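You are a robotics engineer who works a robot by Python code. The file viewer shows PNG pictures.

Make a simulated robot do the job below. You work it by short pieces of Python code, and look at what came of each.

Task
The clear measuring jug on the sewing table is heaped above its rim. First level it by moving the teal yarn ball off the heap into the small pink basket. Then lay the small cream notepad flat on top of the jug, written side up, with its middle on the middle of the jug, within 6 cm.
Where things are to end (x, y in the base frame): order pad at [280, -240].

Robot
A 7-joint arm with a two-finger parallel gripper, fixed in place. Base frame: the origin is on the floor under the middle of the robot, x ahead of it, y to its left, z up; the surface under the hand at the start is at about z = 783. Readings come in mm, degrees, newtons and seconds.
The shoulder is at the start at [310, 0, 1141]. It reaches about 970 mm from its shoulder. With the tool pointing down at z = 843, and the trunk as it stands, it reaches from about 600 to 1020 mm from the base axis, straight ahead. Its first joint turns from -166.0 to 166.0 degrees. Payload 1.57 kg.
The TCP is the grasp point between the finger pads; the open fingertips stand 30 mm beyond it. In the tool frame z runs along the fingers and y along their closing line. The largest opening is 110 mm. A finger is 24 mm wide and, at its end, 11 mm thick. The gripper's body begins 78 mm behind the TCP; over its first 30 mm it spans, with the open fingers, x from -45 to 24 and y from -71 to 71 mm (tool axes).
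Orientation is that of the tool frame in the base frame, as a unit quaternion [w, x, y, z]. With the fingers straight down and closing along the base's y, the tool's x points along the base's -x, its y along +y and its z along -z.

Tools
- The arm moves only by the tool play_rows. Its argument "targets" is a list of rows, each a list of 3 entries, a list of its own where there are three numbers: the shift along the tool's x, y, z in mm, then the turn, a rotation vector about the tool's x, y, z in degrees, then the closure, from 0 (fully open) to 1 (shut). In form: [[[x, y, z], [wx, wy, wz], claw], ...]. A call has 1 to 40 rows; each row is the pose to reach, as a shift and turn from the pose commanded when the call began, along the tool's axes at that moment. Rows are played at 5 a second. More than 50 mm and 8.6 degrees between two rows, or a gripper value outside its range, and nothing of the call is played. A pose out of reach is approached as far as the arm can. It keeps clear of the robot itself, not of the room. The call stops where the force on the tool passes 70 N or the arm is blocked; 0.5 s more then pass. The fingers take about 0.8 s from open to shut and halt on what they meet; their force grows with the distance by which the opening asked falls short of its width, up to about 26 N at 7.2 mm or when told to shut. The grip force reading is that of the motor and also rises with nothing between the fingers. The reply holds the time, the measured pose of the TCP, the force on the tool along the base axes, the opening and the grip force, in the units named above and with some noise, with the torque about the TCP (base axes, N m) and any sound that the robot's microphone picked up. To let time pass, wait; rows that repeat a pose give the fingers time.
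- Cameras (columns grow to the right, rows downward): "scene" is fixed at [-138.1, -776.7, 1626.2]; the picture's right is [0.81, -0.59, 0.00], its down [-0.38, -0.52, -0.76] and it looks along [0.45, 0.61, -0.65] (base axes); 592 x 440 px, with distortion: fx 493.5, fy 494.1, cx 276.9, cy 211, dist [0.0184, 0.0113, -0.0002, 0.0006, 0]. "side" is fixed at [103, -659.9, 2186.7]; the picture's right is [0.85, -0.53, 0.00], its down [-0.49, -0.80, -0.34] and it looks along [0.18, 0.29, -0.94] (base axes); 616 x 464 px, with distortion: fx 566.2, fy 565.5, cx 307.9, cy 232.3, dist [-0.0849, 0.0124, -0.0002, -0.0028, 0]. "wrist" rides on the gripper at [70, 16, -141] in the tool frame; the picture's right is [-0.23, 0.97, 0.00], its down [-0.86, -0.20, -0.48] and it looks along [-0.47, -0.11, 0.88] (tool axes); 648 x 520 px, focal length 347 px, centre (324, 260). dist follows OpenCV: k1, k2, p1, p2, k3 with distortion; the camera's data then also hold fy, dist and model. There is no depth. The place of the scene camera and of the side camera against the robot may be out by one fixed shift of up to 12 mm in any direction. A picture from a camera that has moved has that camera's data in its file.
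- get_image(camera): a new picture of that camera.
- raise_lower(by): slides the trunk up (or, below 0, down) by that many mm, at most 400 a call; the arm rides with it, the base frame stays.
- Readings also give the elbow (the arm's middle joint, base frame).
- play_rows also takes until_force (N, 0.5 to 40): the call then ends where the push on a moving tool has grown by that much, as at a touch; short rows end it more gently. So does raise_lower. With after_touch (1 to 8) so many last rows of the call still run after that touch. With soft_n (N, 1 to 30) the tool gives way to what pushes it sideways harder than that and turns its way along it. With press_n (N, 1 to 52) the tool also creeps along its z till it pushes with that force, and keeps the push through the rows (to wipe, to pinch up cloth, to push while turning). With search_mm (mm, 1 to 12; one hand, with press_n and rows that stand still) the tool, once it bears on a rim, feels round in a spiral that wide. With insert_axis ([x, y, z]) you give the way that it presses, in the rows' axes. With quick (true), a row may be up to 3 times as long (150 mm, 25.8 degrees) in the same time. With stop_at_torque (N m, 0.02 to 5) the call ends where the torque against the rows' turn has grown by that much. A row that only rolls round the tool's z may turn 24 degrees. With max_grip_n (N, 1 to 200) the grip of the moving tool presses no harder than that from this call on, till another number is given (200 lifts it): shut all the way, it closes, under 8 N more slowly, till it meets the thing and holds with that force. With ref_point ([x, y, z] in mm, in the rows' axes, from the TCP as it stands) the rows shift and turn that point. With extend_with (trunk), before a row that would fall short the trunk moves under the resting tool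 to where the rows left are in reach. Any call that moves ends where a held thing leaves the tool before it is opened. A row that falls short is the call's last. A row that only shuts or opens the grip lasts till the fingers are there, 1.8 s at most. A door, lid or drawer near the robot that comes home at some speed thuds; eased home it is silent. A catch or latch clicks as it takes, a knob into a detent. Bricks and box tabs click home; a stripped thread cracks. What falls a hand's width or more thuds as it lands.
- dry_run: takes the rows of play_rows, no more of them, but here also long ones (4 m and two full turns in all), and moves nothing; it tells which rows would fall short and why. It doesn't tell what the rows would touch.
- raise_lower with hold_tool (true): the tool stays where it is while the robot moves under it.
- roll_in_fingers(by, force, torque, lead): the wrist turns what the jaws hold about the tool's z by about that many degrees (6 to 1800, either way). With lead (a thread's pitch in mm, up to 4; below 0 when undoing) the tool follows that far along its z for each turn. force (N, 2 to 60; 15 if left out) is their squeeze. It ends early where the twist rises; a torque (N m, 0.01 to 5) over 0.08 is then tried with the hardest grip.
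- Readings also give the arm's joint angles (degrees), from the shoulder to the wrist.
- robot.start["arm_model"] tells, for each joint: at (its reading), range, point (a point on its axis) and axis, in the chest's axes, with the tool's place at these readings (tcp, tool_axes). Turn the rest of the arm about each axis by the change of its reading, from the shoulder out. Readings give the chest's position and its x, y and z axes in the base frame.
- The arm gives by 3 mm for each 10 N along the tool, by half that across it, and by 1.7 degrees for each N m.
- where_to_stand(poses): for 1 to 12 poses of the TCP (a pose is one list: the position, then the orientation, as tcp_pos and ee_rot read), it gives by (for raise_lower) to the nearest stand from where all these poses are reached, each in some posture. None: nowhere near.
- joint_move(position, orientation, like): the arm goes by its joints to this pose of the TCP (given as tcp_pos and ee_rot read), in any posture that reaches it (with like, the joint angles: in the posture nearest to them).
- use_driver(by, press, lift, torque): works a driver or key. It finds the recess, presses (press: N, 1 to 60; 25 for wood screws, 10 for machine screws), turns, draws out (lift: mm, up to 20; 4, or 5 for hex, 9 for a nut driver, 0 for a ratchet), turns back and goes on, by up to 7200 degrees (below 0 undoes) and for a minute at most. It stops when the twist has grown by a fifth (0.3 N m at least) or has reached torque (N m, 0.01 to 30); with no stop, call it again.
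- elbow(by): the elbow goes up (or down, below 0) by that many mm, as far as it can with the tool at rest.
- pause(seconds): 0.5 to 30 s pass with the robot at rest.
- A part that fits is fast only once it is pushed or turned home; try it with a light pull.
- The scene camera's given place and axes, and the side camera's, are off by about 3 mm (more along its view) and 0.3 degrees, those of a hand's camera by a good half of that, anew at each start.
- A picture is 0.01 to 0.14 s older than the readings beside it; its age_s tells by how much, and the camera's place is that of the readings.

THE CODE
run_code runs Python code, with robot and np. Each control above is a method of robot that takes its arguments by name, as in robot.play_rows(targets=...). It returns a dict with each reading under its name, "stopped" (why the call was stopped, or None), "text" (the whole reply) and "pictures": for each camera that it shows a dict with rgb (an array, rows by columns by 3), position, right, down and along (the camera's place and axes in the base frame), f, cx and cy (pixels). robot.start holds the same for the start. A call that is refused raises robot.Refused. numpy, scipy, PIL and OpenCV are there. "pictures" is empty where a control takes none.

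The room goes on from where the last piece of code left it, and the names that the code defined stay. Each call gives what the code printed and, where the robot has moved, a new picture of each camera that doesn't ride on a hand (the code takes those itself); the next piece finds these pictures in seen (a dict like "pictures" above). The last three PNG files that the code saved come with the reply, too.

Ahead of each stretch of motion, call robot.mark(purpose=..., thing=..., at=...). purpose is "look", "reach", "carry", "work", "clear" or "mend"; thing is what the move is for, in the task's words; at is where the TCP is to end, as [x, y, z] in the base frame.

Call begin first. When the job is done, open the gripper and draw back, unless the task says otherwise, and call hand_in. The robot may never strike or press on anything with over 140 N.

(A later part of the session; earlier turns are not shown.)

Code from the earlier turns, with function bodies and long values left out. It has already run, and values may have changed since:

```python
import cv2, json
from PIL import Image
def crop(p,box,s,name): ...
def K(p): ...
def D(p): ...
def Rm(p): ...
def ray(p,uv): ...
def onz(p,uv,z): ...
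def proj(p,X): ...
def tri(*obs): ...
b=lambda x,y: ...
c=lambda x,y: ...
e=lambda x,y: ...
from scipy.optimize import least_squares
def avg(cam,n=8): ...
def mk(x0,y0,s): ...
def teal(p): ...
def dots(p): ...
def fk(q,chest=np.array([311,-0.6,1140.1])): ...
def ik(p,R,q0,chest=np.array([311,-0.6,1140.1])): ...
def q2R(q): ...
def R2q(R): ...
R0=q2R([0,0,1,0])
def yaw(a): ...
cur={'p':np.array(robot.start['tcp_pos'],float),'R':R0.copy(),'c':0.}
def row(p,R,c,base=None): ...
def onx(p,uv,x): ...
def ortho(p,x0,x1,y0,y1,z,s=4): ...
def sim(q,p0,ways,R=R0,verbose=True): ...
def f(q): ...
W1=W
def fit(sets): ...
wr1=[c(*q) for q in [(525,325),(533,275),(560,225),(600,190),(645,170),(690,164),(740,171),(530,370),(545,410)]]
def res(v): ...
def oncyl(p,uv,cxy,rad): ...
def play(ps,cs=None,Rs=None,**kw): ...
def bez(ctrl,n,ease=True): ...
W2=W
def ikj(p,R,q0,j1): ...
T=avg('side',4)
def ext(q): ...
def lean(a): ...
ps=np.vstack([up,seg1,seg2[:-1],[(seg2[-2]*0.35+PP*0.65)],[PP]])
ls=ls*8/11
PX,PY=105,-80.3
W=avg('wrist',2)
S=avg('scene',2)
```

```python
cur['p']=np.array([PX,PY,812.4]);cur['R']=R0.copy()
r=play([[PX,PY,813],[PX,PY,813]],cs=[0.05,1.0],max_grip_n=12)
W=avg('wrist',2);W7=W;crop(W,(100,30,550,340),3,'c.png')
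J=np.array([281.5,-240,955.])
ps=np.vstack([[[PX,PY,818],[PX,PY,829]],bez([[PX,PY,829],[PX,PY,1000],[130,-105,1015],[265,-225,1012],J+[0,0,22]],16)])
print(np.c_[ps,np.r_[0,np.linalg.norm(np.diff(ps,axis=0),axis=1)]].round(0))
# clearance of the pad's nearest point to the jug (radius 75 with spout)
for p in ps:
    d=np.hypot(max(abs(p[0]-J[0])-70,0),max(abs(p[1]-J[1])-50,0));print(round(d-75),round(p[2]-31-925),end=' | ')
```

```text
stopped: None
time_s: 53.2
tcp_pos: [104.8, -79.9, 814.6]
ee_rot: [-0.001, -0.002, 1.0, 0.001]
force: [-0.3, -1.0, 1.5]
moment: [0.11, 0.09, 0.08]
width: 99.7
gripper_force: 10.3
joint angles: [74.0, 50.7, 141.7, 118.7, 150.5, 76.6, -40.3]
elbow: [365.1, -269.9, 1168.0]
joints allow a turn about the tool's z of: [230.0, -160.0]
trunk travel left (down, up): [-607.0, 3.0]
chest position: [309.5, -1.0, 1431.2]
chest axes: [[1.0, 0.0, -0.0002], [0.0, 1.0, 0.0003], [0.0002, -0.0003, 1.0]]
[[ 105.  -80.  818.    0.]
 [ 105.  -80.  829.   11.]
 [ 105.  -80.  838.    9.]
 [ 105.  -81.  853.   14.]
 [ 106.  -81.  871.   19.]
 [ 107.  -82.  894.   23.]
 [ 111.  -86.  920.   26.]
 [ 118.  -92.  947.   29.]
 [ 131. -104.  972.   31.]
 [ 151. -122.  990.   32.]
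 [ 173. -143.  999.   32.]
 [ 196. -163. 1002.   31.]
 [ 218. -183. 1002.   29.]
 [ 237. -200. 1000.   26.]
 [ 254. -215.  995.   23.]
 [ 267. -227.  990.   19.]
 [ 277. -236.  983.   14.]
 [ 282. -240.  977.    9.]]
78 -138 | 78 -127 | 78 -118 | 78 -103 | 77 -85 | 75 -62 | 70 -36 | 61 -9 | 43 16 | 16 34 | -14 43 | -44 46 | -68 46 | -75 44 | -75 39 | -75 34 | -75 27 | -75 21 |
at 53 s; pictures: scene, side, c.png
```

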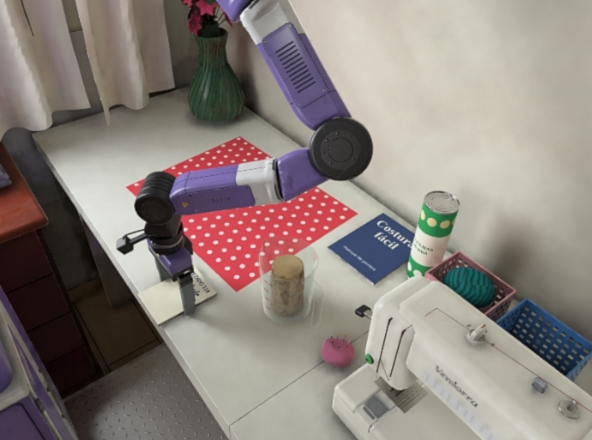

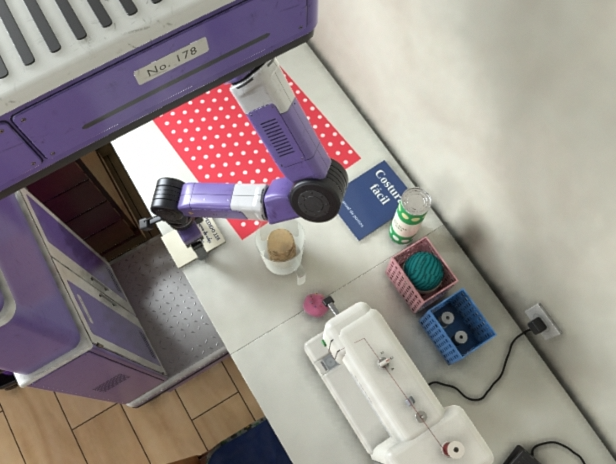

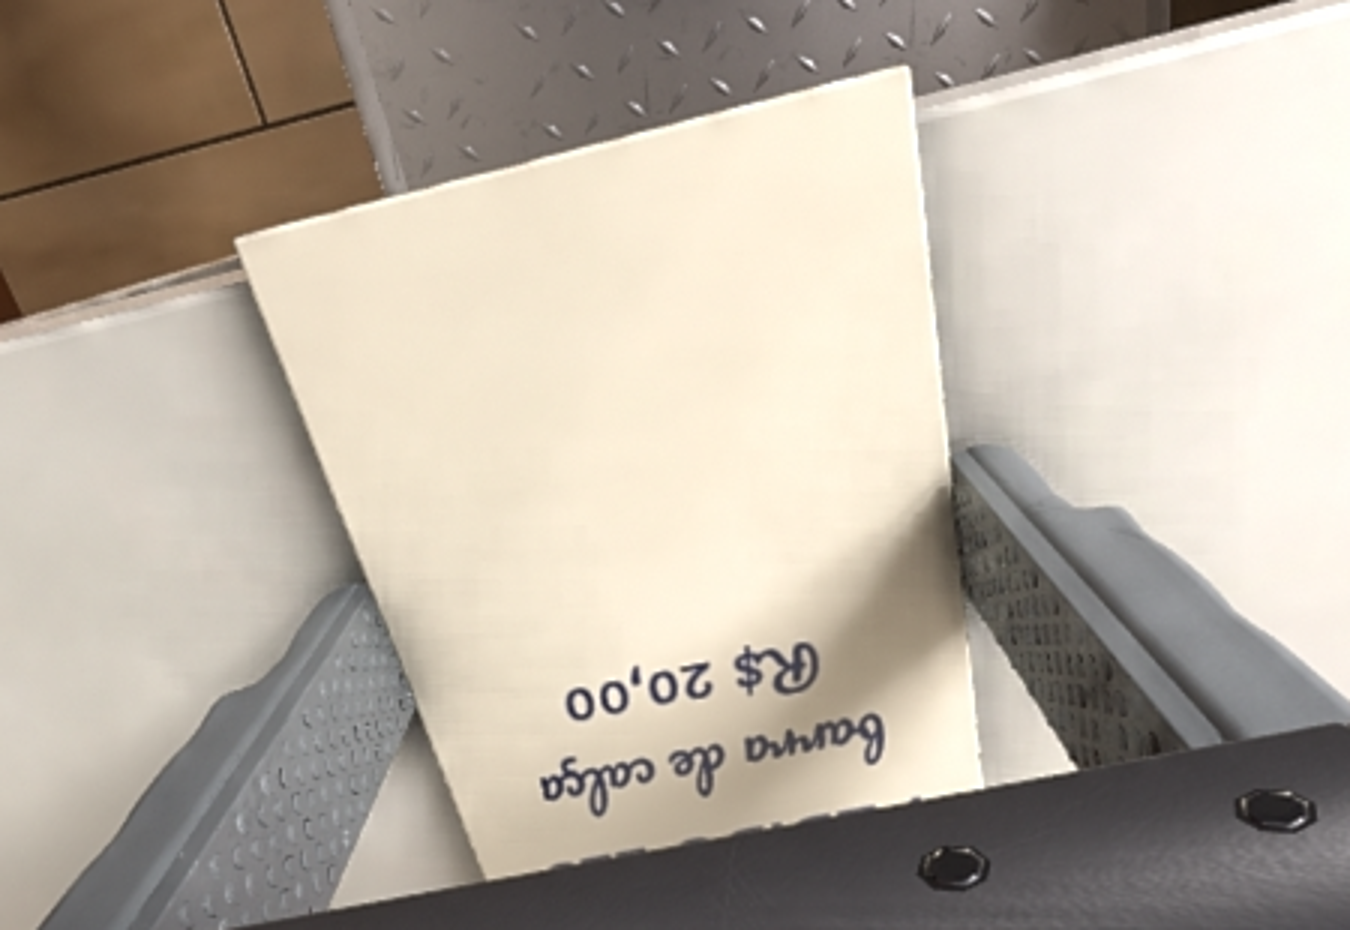

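```python
q,mx=sim(np.array(r['joint angles']),cur['p'],ps,verbose=False);print(mx,ext(q))
d=robot.dry_run(targets=[row(p,R0,1) for p in ps])['text'];print(d)
assert 'every row' in d and mx<615
def shift(Wa,Wb):
    tpl=cv2.cvtColor(Wa['rgb'],cv2.COLOR_RGB2GRAY)[240:285,285:385]
    m=cv2.matchTemplate(cv2.cvtColor(Wb['rgb'],cv2.COLOR_RGB2GRAY),tpl,cv2.TM_CCOEFF_NORMED)
    _,v,_,loc=cv2.minMaxLoc(m);return v,loc[0]-285,loc[1]-240
robot.mark(purpose='carry',thing='small cream notepad',at=J.tolist())
r=play(ps[:2])
sh=shift(W7,avg('wrist',1));print(sh)
assert not r['stopped'] and r['width']>95 and sh[0]>.6 and abs(sh[2])<=3
r=play(ps[2:])
W=avg('wrist',2);W8=W;print(shift(W7,W));crop(W,(100,30,550,340),3,'c.png')
S=avg('scene',3);crop(S,(225,195,355,335),7,'a.png')
T=avg('side',3);crop(T,(225,185,340,295),8,'b.png')
```

```text
546.0721557138299 623.611496479195
would fall short: row 11, 12, 13 (row 11: joint 4 at its end (1 is at the shoulder); short by 21.0 mm and 0.0 degrees; another posture of the arm reaches the last pose; with extend_with the robot looks for a place from which the rows are in reach)
Traceback (most recent call last):
  File "code31", line 4, in <module>
    assert 'every row' in d and mx<615
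           ^^^^^^^^^^^^^^^^^^^^^^^^^^^
AssertionError
at 53 s; pictures: scene, side
```

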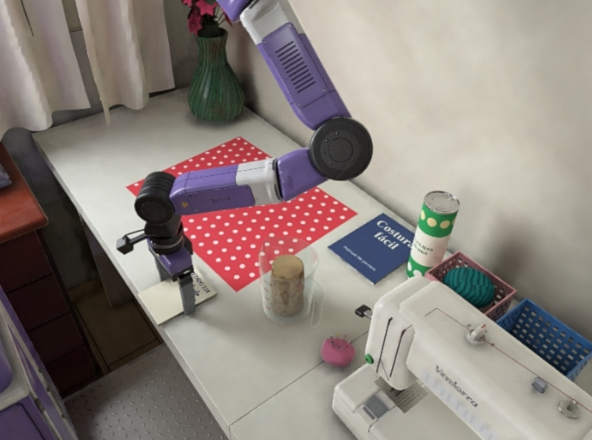

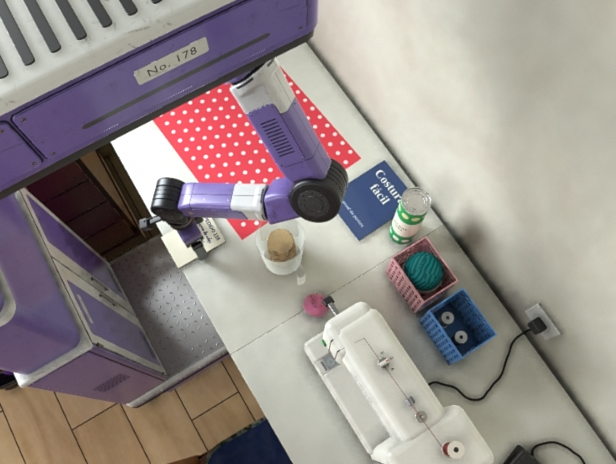

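```python
ps=np.vstack([[[PX,PY,818],[PX,PY,829]],bez([[PX,PY,829],[PX,PY-10,1000],[105,-170,1000],[255,-240,996],J+[0,0,18]],16)])
for p in ps:
    d=np.hypot(max(abs(p[0]-J[0])-70,0),max(abs(p[1]-J[1])-50,0));print(p.round(0),round(d-62),round(p[2]-31-925))
    assert d-62>25 or p[2]-31-925>15
q,mx=sim(np.array(r['joint angles']),cur['p'],ps,verbose=False);print(mx,ext(q))
d=robot.dry_run(targets=[row(p,R0,1) for p in ps])['text'];print(d)
assert 'every row' in d and mx<615
def shift(Wa,Wb):
    tpl=cv2.cvtColor(Wa['rgb'],cv2.COLOR_RGB2GRAY)[240:285,285:385]
    m=cv2.matchTemplate(cv2.cvtColor(Wb['rgb'],cv2.COLOR_RGB2GRAY),tpl,cv2.TM_CCOEFF_NORMED)
    _,v,_,loc=cv2.minMaxLoc(m);return v,loc[0]-285,loc[1]-240
robot.mark(purpose='carry',thing='small cream notepad',at=J.tolist())
r=play(ps[:2])
sh=shift(W7,avg('wrist',1));print(sh)
assert not r['stopped'] and r['width']>95 and sh[0]>.6 and abs(sh[2])<=3
r=play(ps[2:])
W=avg('wrist',2);W8=W;print(shift(W7,W));crop(W,(100,30,550,340),3,'c.png')
S=avg('scene',2);crop(S,(225,195,355,335),7,'a.png')
T=avg('side',2);crop(T,(225,185,340,295),8,'b.png')
```

```text
[105. -80. 818.] 91 -138
[105. -80. 829.] 91 -127
[105. -81. 838.] 90 -118
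[105. -82. 852.] 90 -104
[105. -85. 870.] 88 -86
[106. -89. 892.] 84 -64
[107. -97. 916.] 78 -40
[ 112. -109.  941.] 67 -15
[ 121. -127.  964.] 49 8
[ 136. -148.  979.] 24 23
[ 157. -170.  988.] -4 32
[ 180. -189.  991.] -31 35
[ 203. -205.  991.] -54 35
[ 225. -218.  989.] -62 33
[ 245. -228.  986.] -62 30
[ 261. -235.  982.] -62 26
[ 274. -239.  978.] -62 22
[ 282. -240.  973.] -62 17
580.8844387085663 651.9374211888781
every row is in reach
stopped: None
time_s: 54.0
tcp_pos: [104.8, -80.6, 830.4]
ee_rot: [0.0, -0.002, 1.0, 0.001]
force: [-0.3, -0.1, -1.0]
moment: [0.01, 0.02, 0.02]
width: 99.7
gripper_force: 10.1
joint angles: [73.8, 51.7, 140.7, 121.3, 149.5, 78.6, -40.5]
elbow: [365.3, -279.3, 1169.0]
joints allow a turn about the tool's z of: [240.0, -160.0]
trunk travel left (down, up): [-607.0, 3.0]
chest position: [309.6, -1.0, 1431.1]
chest axes: [[1.0, 0.0, -0.0002], [0.0, 1.0, 0.0004], [0.0002, -0.0004, 1.0]]
(0.9987648725509644, 0, 0)
stopped: None
time_s: 57.4
tcp_pos: [281.2, -240.7, 972.4]
ee_rot: [-0.001, -0.002, 1.0, 0.001]
force: [-0.1, 0.4, -0.9]
moment: [0.0, -0.01, 0.02]
width: 99.7
gripper_force: 9.9
joint angles: [40.2, 85.3, 135.2, 139.2, 129.9, 66.4, -10.2]
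elbow: [584.9, -263.5, 1376.9]
joints allow a turn about the tool's z of: [200.0, -210.0]
trunk travel left (down, up): [-607.0, 3.0]
chest position: [310.0, -1.2, 1430.8]
chest axes: [[1.0, 0.0, -0.0005], [0.0, 1.0, 0.0005], [0.0005, -0.0005, 1.0]]
(0.988289475440979, 0, 0)
at 57 s; pictures: scene, side, c.png, a.png, b.png
```

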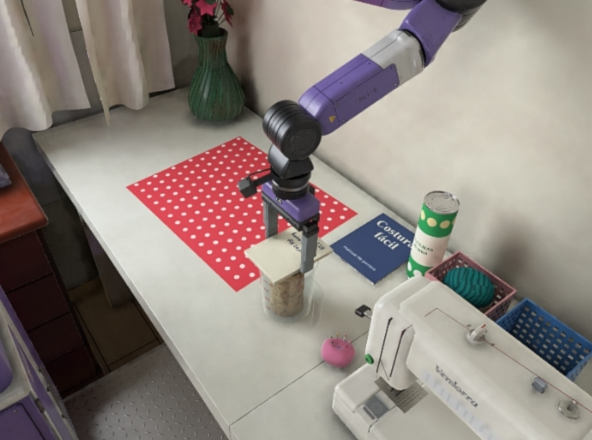

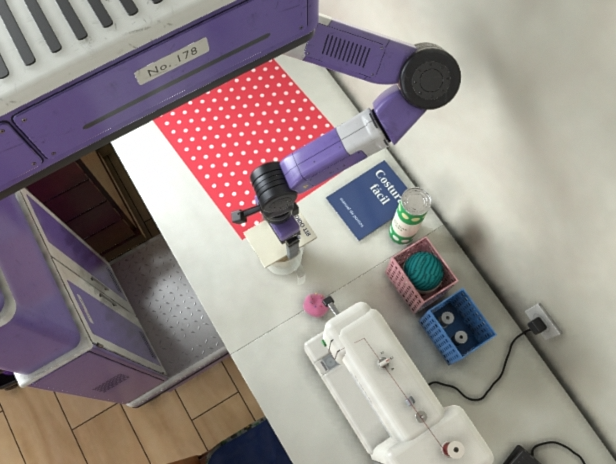

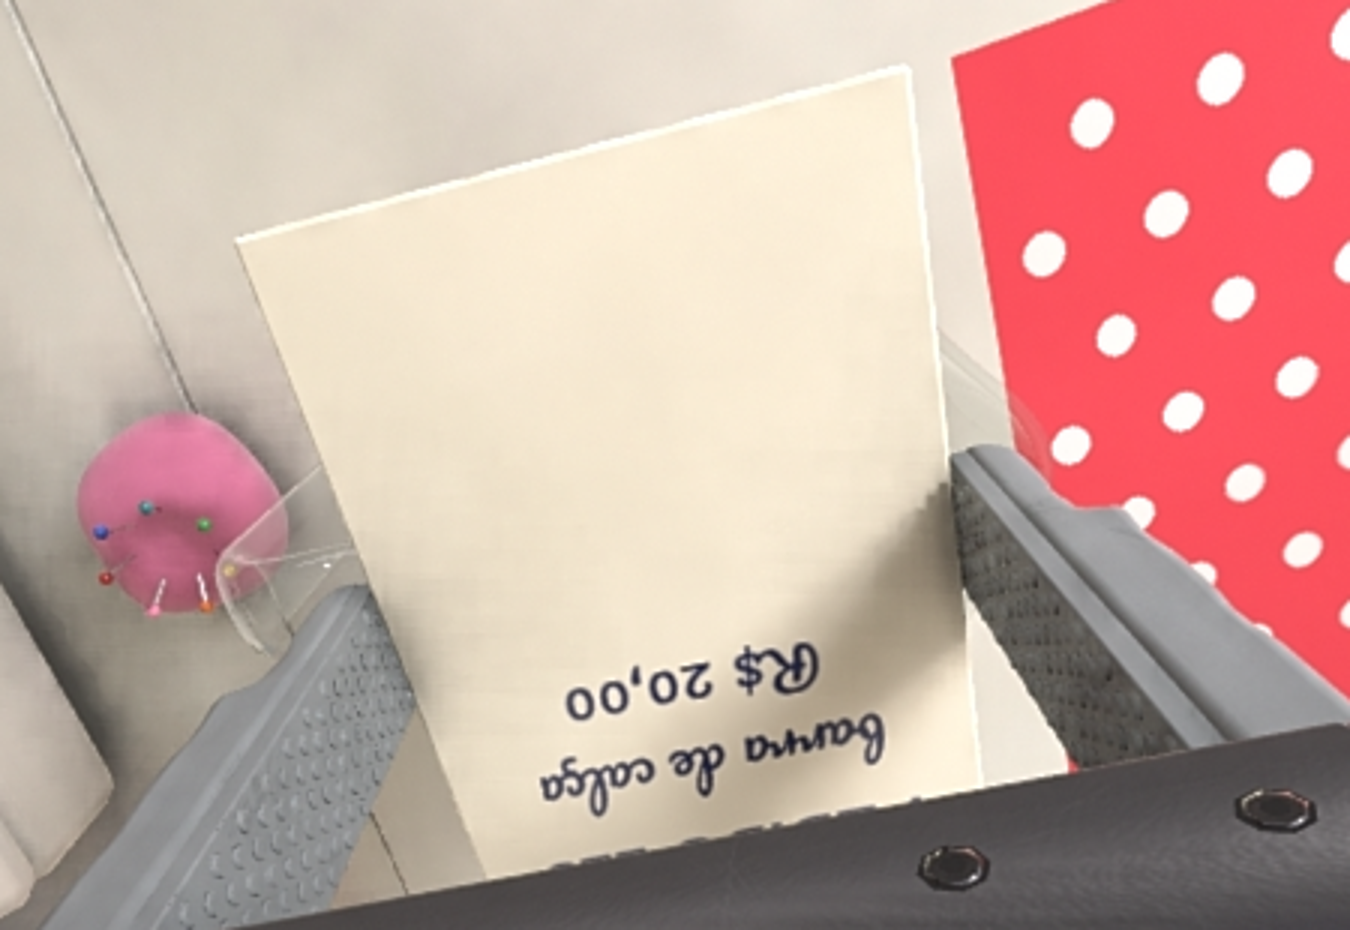

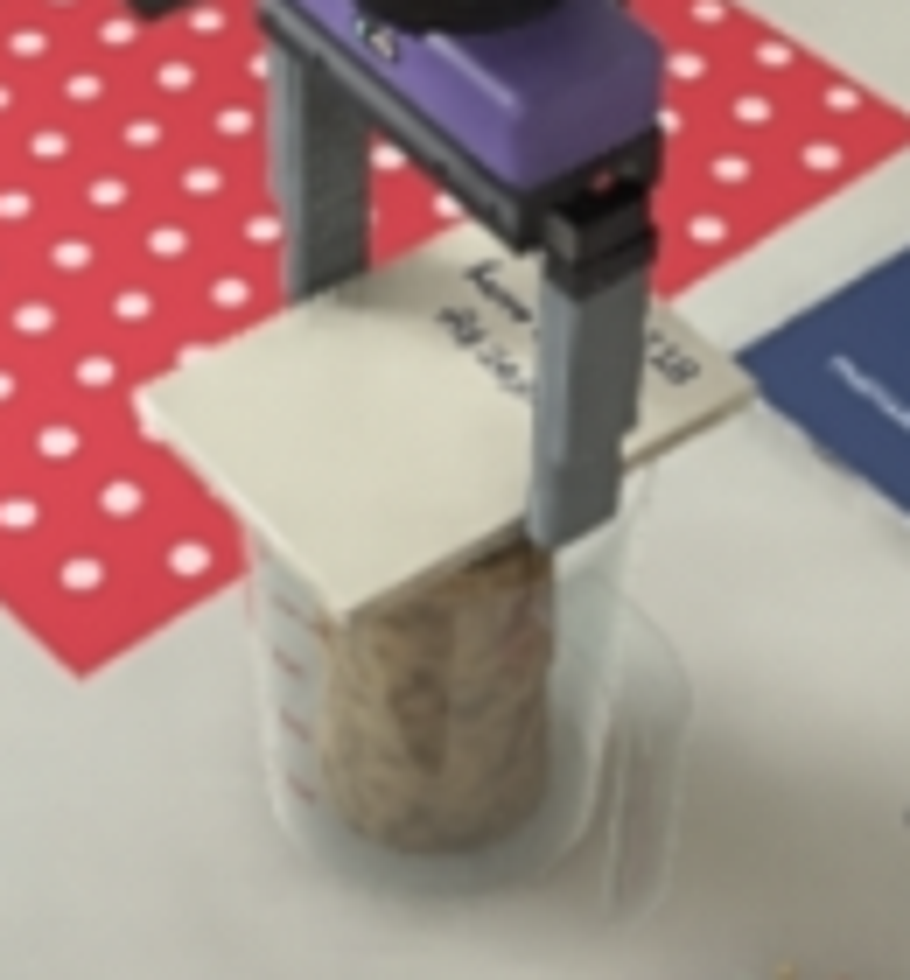

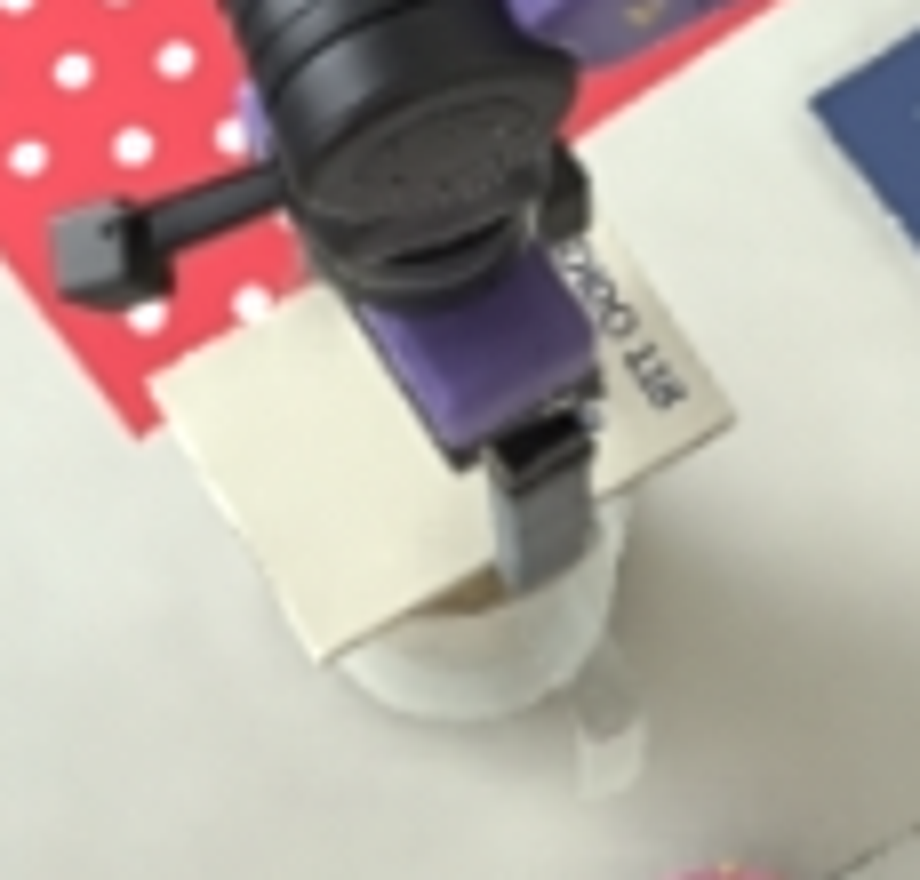

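```python
r=play([[281.5,-240,z] for z in [969,965,961.5,959,957.5,956.2,955,954,953,952,951,950,949,948]],until_force=2)
W=avg('wrist',1);print(shift(W7,W));crop(W,(100,30,550,340),3,'c.png')
S=avg('scene',2);crop(S,(225,195,355,335),7,'a.png')
```

```text
stopped: stopped in row 6: the force on the tool changed by as much as was asked; the commanded pose now lies on the row's line, as far along as the tool got
time_s: 59.2
tcp_pos: [281.3, -240.9, 959.5]
ee_rot: [-0.001, -0.002, 1.0, 0.001]
force: [-0.1, 1.4, 0.5]
moment: [0.09, 0.04, -0.04]
width: 99.7
gripper_force: 9.8
joint angles: [40.1, 83.8, 136.5, 137.7, 131.4, 66.0, -9.8]
elbow: [581.8, -260.9, 1363.7]
joints allow a turn about the tool's z of: [200.0, -220.0]
trunk travel left (down, up): [-607.0, 3.0]
chest position: [309.9, -1.2, 1430.8]
chest axes: [[1.0, 0.0, -0.0004], [0.0, 1.0, 0.0005], [0.0004, -0.0005, 1.0]]
stopped in row 6: the force on the tool changed by as much as was asked; the commanded pose now lies on the row's line, as far along as the tool got
(0.9885095357894897, 0, 0)
at 59 s; pictures: scene, side, c.png, a.png
```

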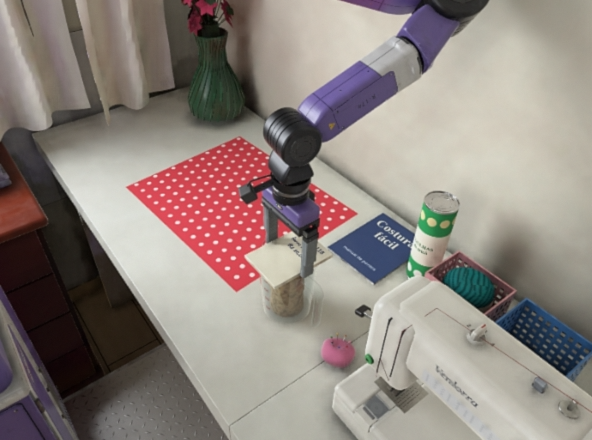

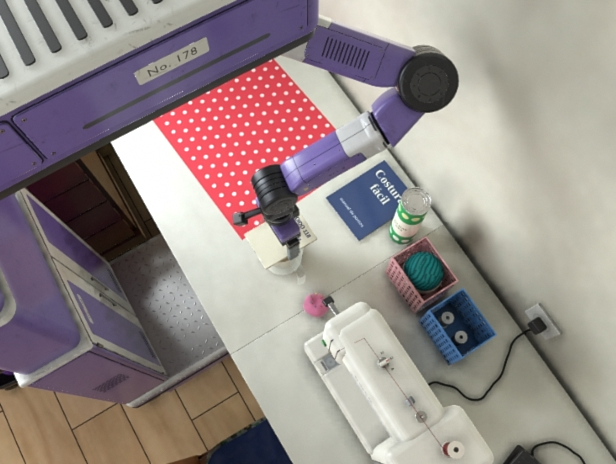

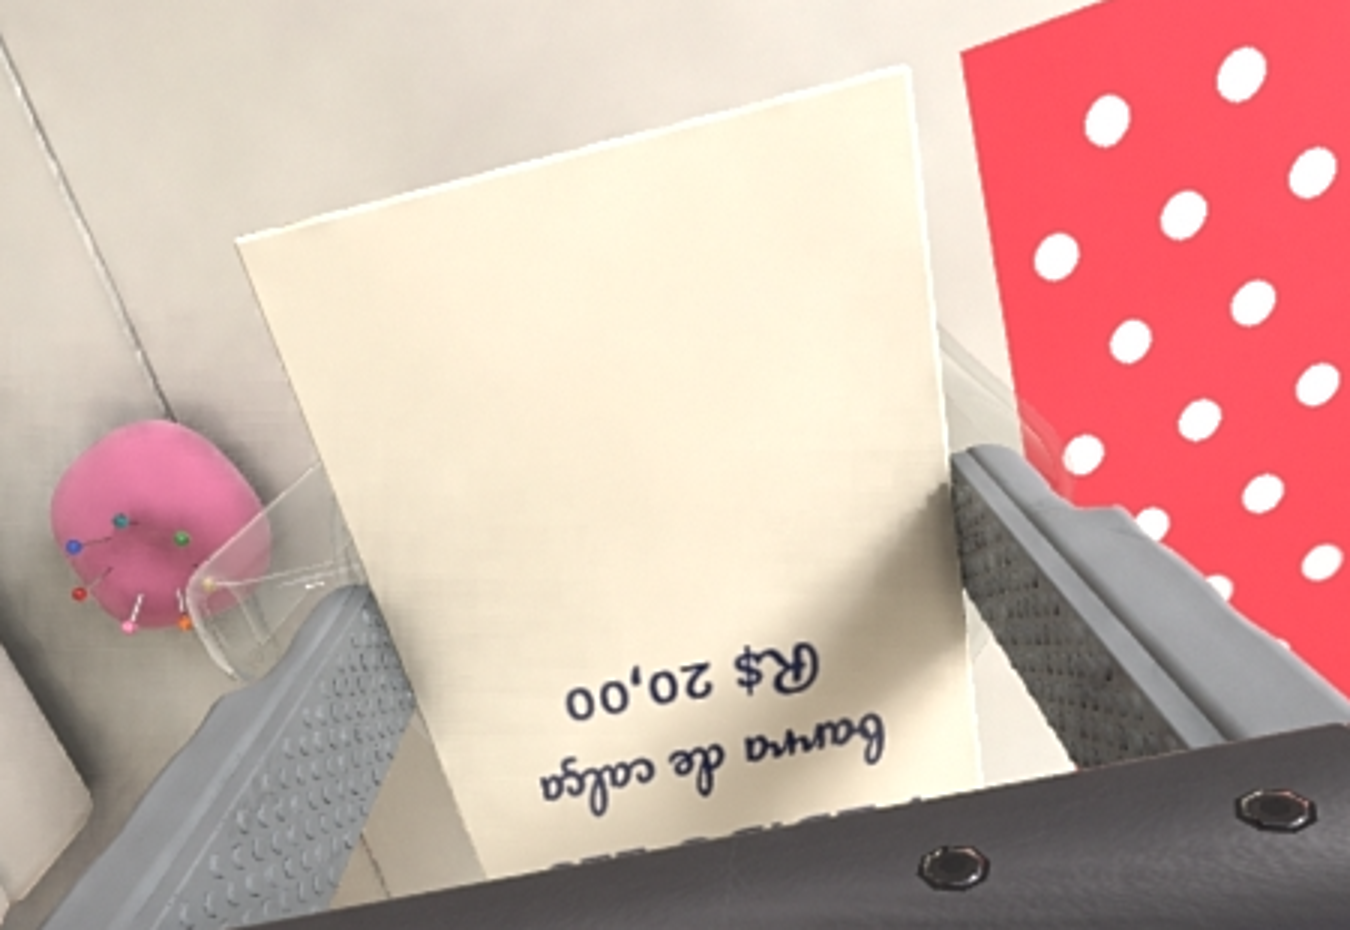

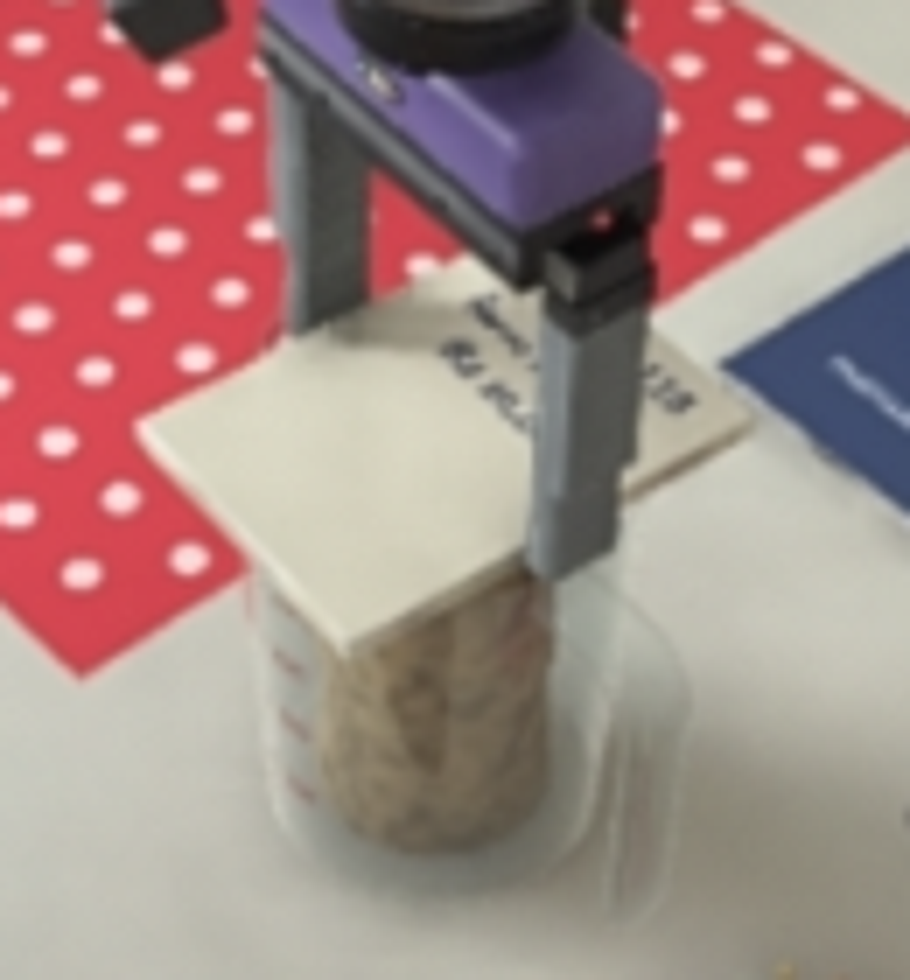

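```python
wr2=[c(*q) for q in [(423,385),(432,330),(462,278),(510,233),(570,204),(640,193),(700,201),(760,226)]]
def res(v):
    return [np.linalg.norm(onz(p,uv,v[2])[:2]-v[:2])-v[3] for p,pts in [(W2,wr2),(W1,wr1)] for uv in pts]
rr=least_squares(res,[280,-240,920,60]);print('rim',rr.x,rr.fun.round(1))
g=[robot.get_image(camera='wrist') for _ in range(4)]
print([x.get('force') for x in g],[x.get('moment') for x in g])
```

```text
rim [ 278.37 -242.97  926.88   58.82] [-0.5  0.2 -0.2 -0.4 -0.6 -0.6 -0.5 -0.3 -0.2  0.3  0.6  0.4  0.4  0.4
  0.9 -0.2  0.3]
[None, None, None, None] [None, None, None, None]
at 59 s; pictures: none, as the robot has not moved
```

```python
cur['p']=np.array([281.5,-240,959.]);cur['R']=R0.copy()
E=np.array([262,-325,1110.])
ps=np.vstack([[[281.5,-240,964],[281.5,-240,976]],bez([[281.5,-240,976],[281.5,-240,1020],[272,-275,1065],E],7)])
d=robot.dry_run(targets=[row(p,R0,0) for p in ps])['text'];print(d)
q,mx=sim(np.array(r['joint angles']),cur['p'],ps,verbose=False);print(mx)
assert 'every row' in d and mx<615
robot.mark(purpose='clear',thing='small cream notepad',at=E.tolist())
r=play([cur['p']],cs=0.0)
assert r['width']>108
r=play(ps,cs=0.0,Rs=[R0]*len(ps))
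W=avg('wrist',2);crop(W,(0,0,648,400),2,'c.png')
S=avg('scene',3);crop(S,(225,195,355,335),7,'a.png')
T=avg('side',3);crop(T,(225,180,500,370),4,'b.png')
```

```text
every row is in reach
584.1445559629617
stopped: None
time_s: 59.9
tcp_pos: [281.1, -241.1, 959.4]
ee_rot: [-0.001, -0.002, 1.0, 0.001]
force: [0.3, -0.4, -0.6]
mean force: [0.09, 0.11, 0.15]
moment: [0.0, 0.02, 0.01]
width: 110.0
gripper_force: 0.0
joint angles: [40.1, 83.8, 136.5, 137.6, 131.4, 65.9, -9.7]
elbow: [578.9, -263.7, 1364.7]
joints allow a turn about the tool's z of: [200.0, -220.0]
trunk travel left (down, up): [-607.0, 3.0]
chest position: [309.9, -1.2, 1430.8]
chest axes: [[1.0, 0.0, -0.0004], [0.0, 1.0, 0.0005], [0.0004, -0.0005, 1.0]]
stopped: None
time_s: 62.1
tcp_pos: [261.5, -323.9, 1109.1]
ee_rot: [-0.001, -0.002, 1.0, 0.001]
force: [0.4, 0.0, -0.3]
moment: [0.0, 0.02, 0.01]
width: 110.0
gripper_force: 0.0
joint angles: [41.9, 101.7, 112.7, 137.0, 98.5, 66.0, 1.6]
elbow: [568.7, -274.2, 1497.3]
joints allow a turn about the tool's z of: [170.0, -180.0]
trunk travel left (down, up): [-607.0, 3.0]
chest position: [309.9, -1.4, 1431.5]
chest axes: [[1.0, 0.0, -0.0004], [0.0, 1.0, 0.0006], [0.0004, -0.0006, 1.0]]
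at 62 s; pictures: scene, side, c.png, a.png, b.png
```

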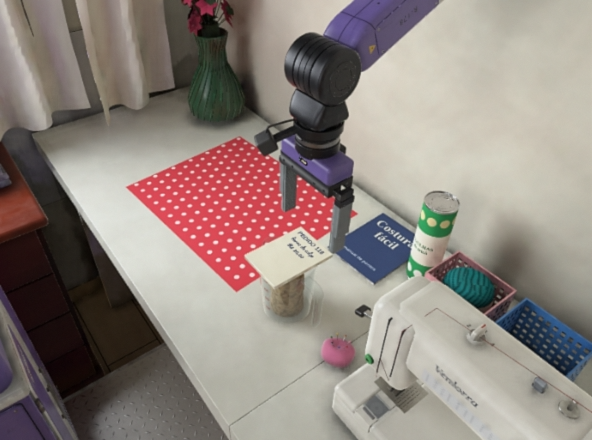

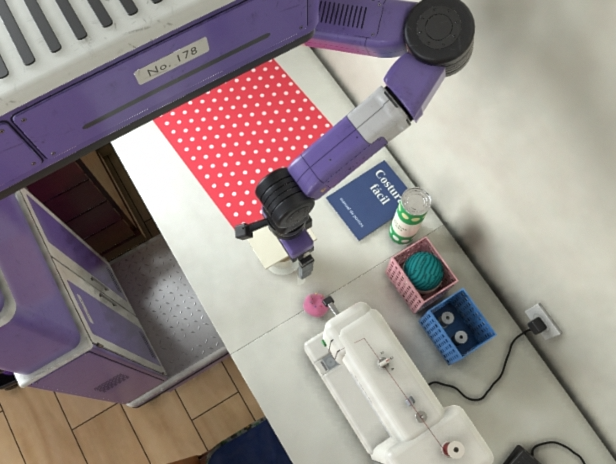

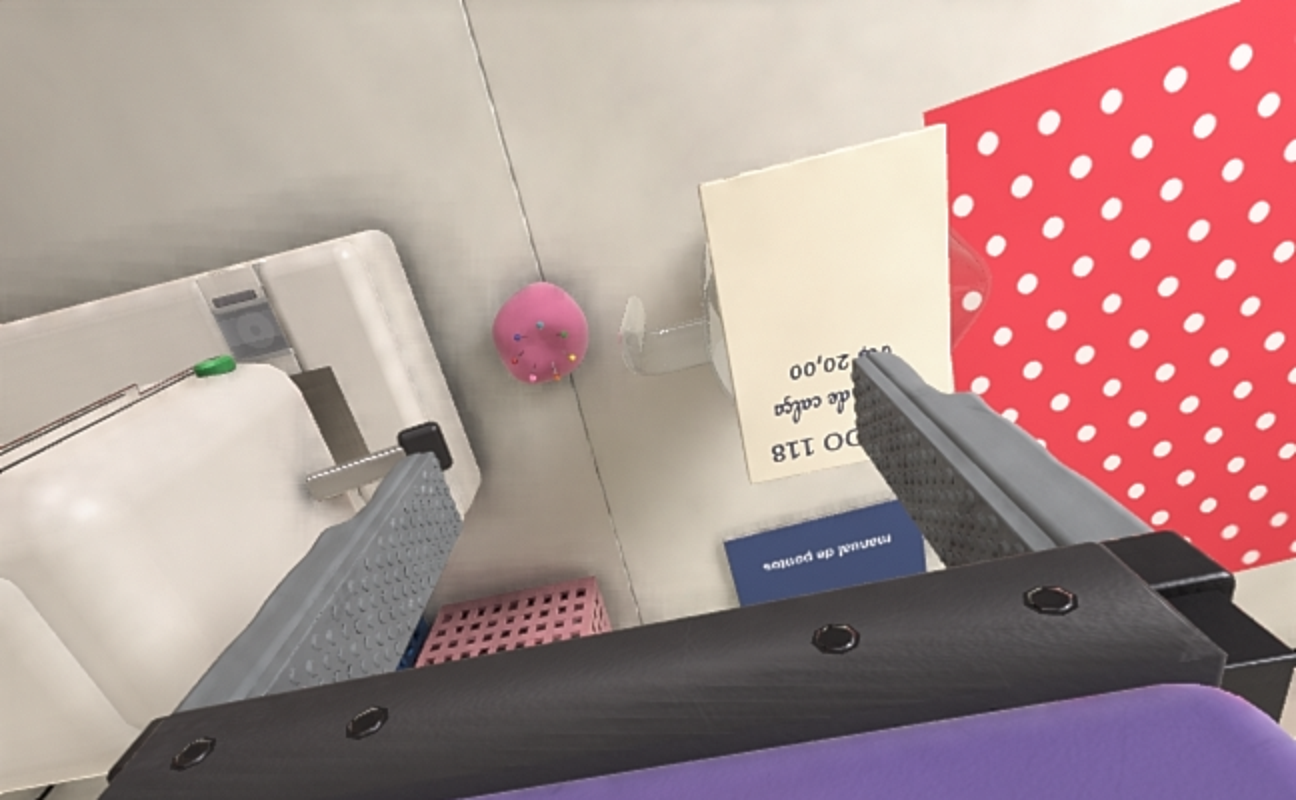

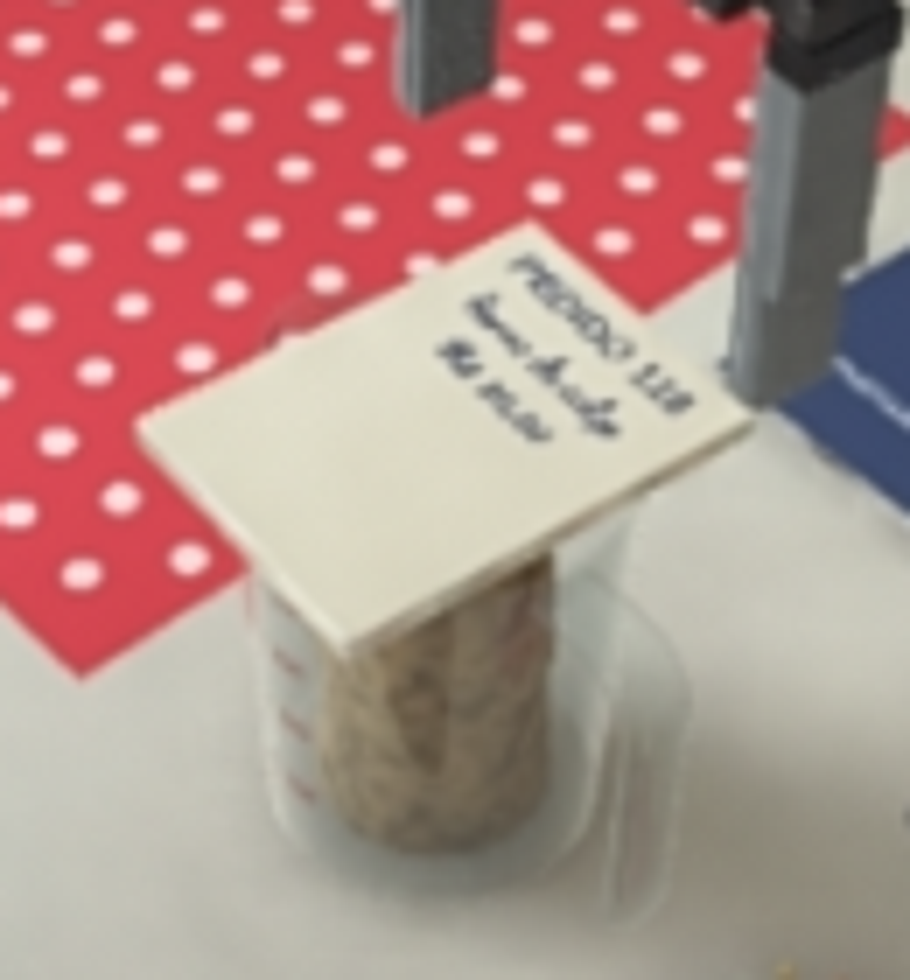

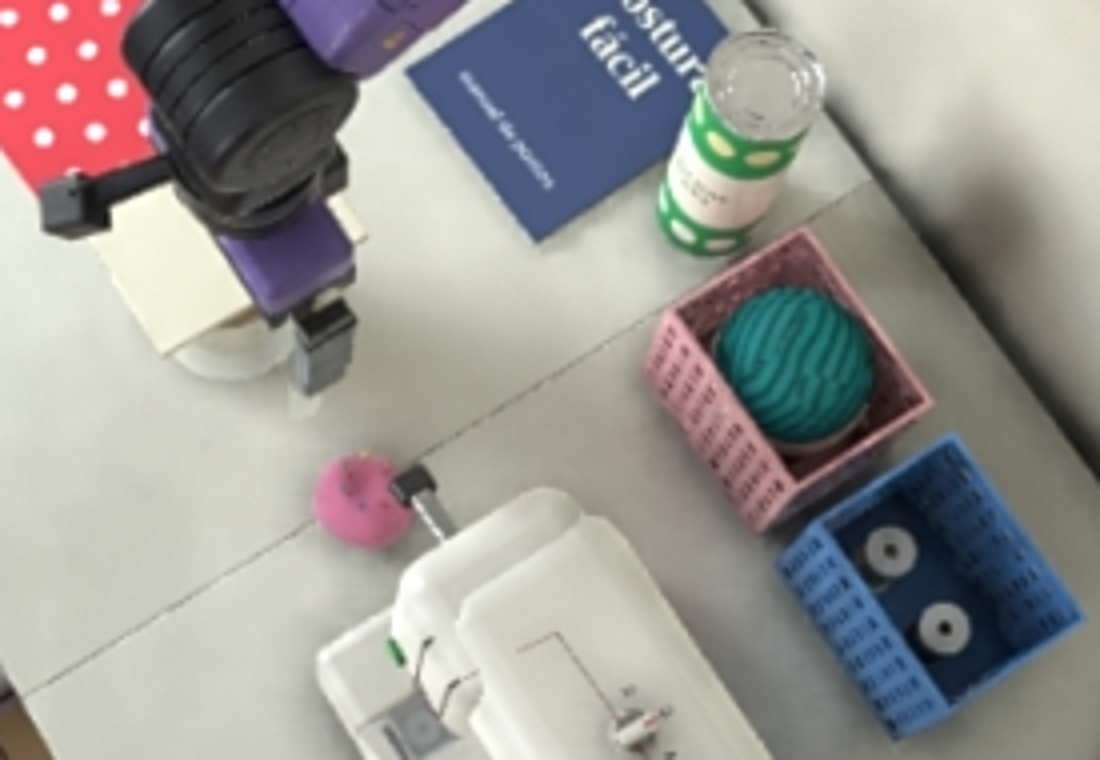

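```python
k=mk(225,195,7)
cs=[tri((S,k(*s)),(W,c(*q)))[0] for s,q in [((137,421),(944,124)),((346,643),(698,186)),((756,416),(752,483))]]
print(cs,'middle',(cs[0]+cs[2])/2)
k=mk(225,180,4)
print('basket',[onz(T,k(*q),909).round(0) for q in [(806,227),(934,404),(797,487),(668,310)]])
```

```text
[array([ 211.2, -192.3,  934.4]), array([ 211. , -291.7,  933.8]), array([ 351.8, -291.5,  932.6])] middle [ 281.5 -241.9  933.5]
basket [array([ 585., -422.,  909.]), array([ 585., -552.,  909.]), array([ 487., -550.,  909.]), array([ 484., -422.,  909.])]
at 62 s; pictures: none, as the robot has not moved
```

Request:
hand_in()

```text
Handed in.
```

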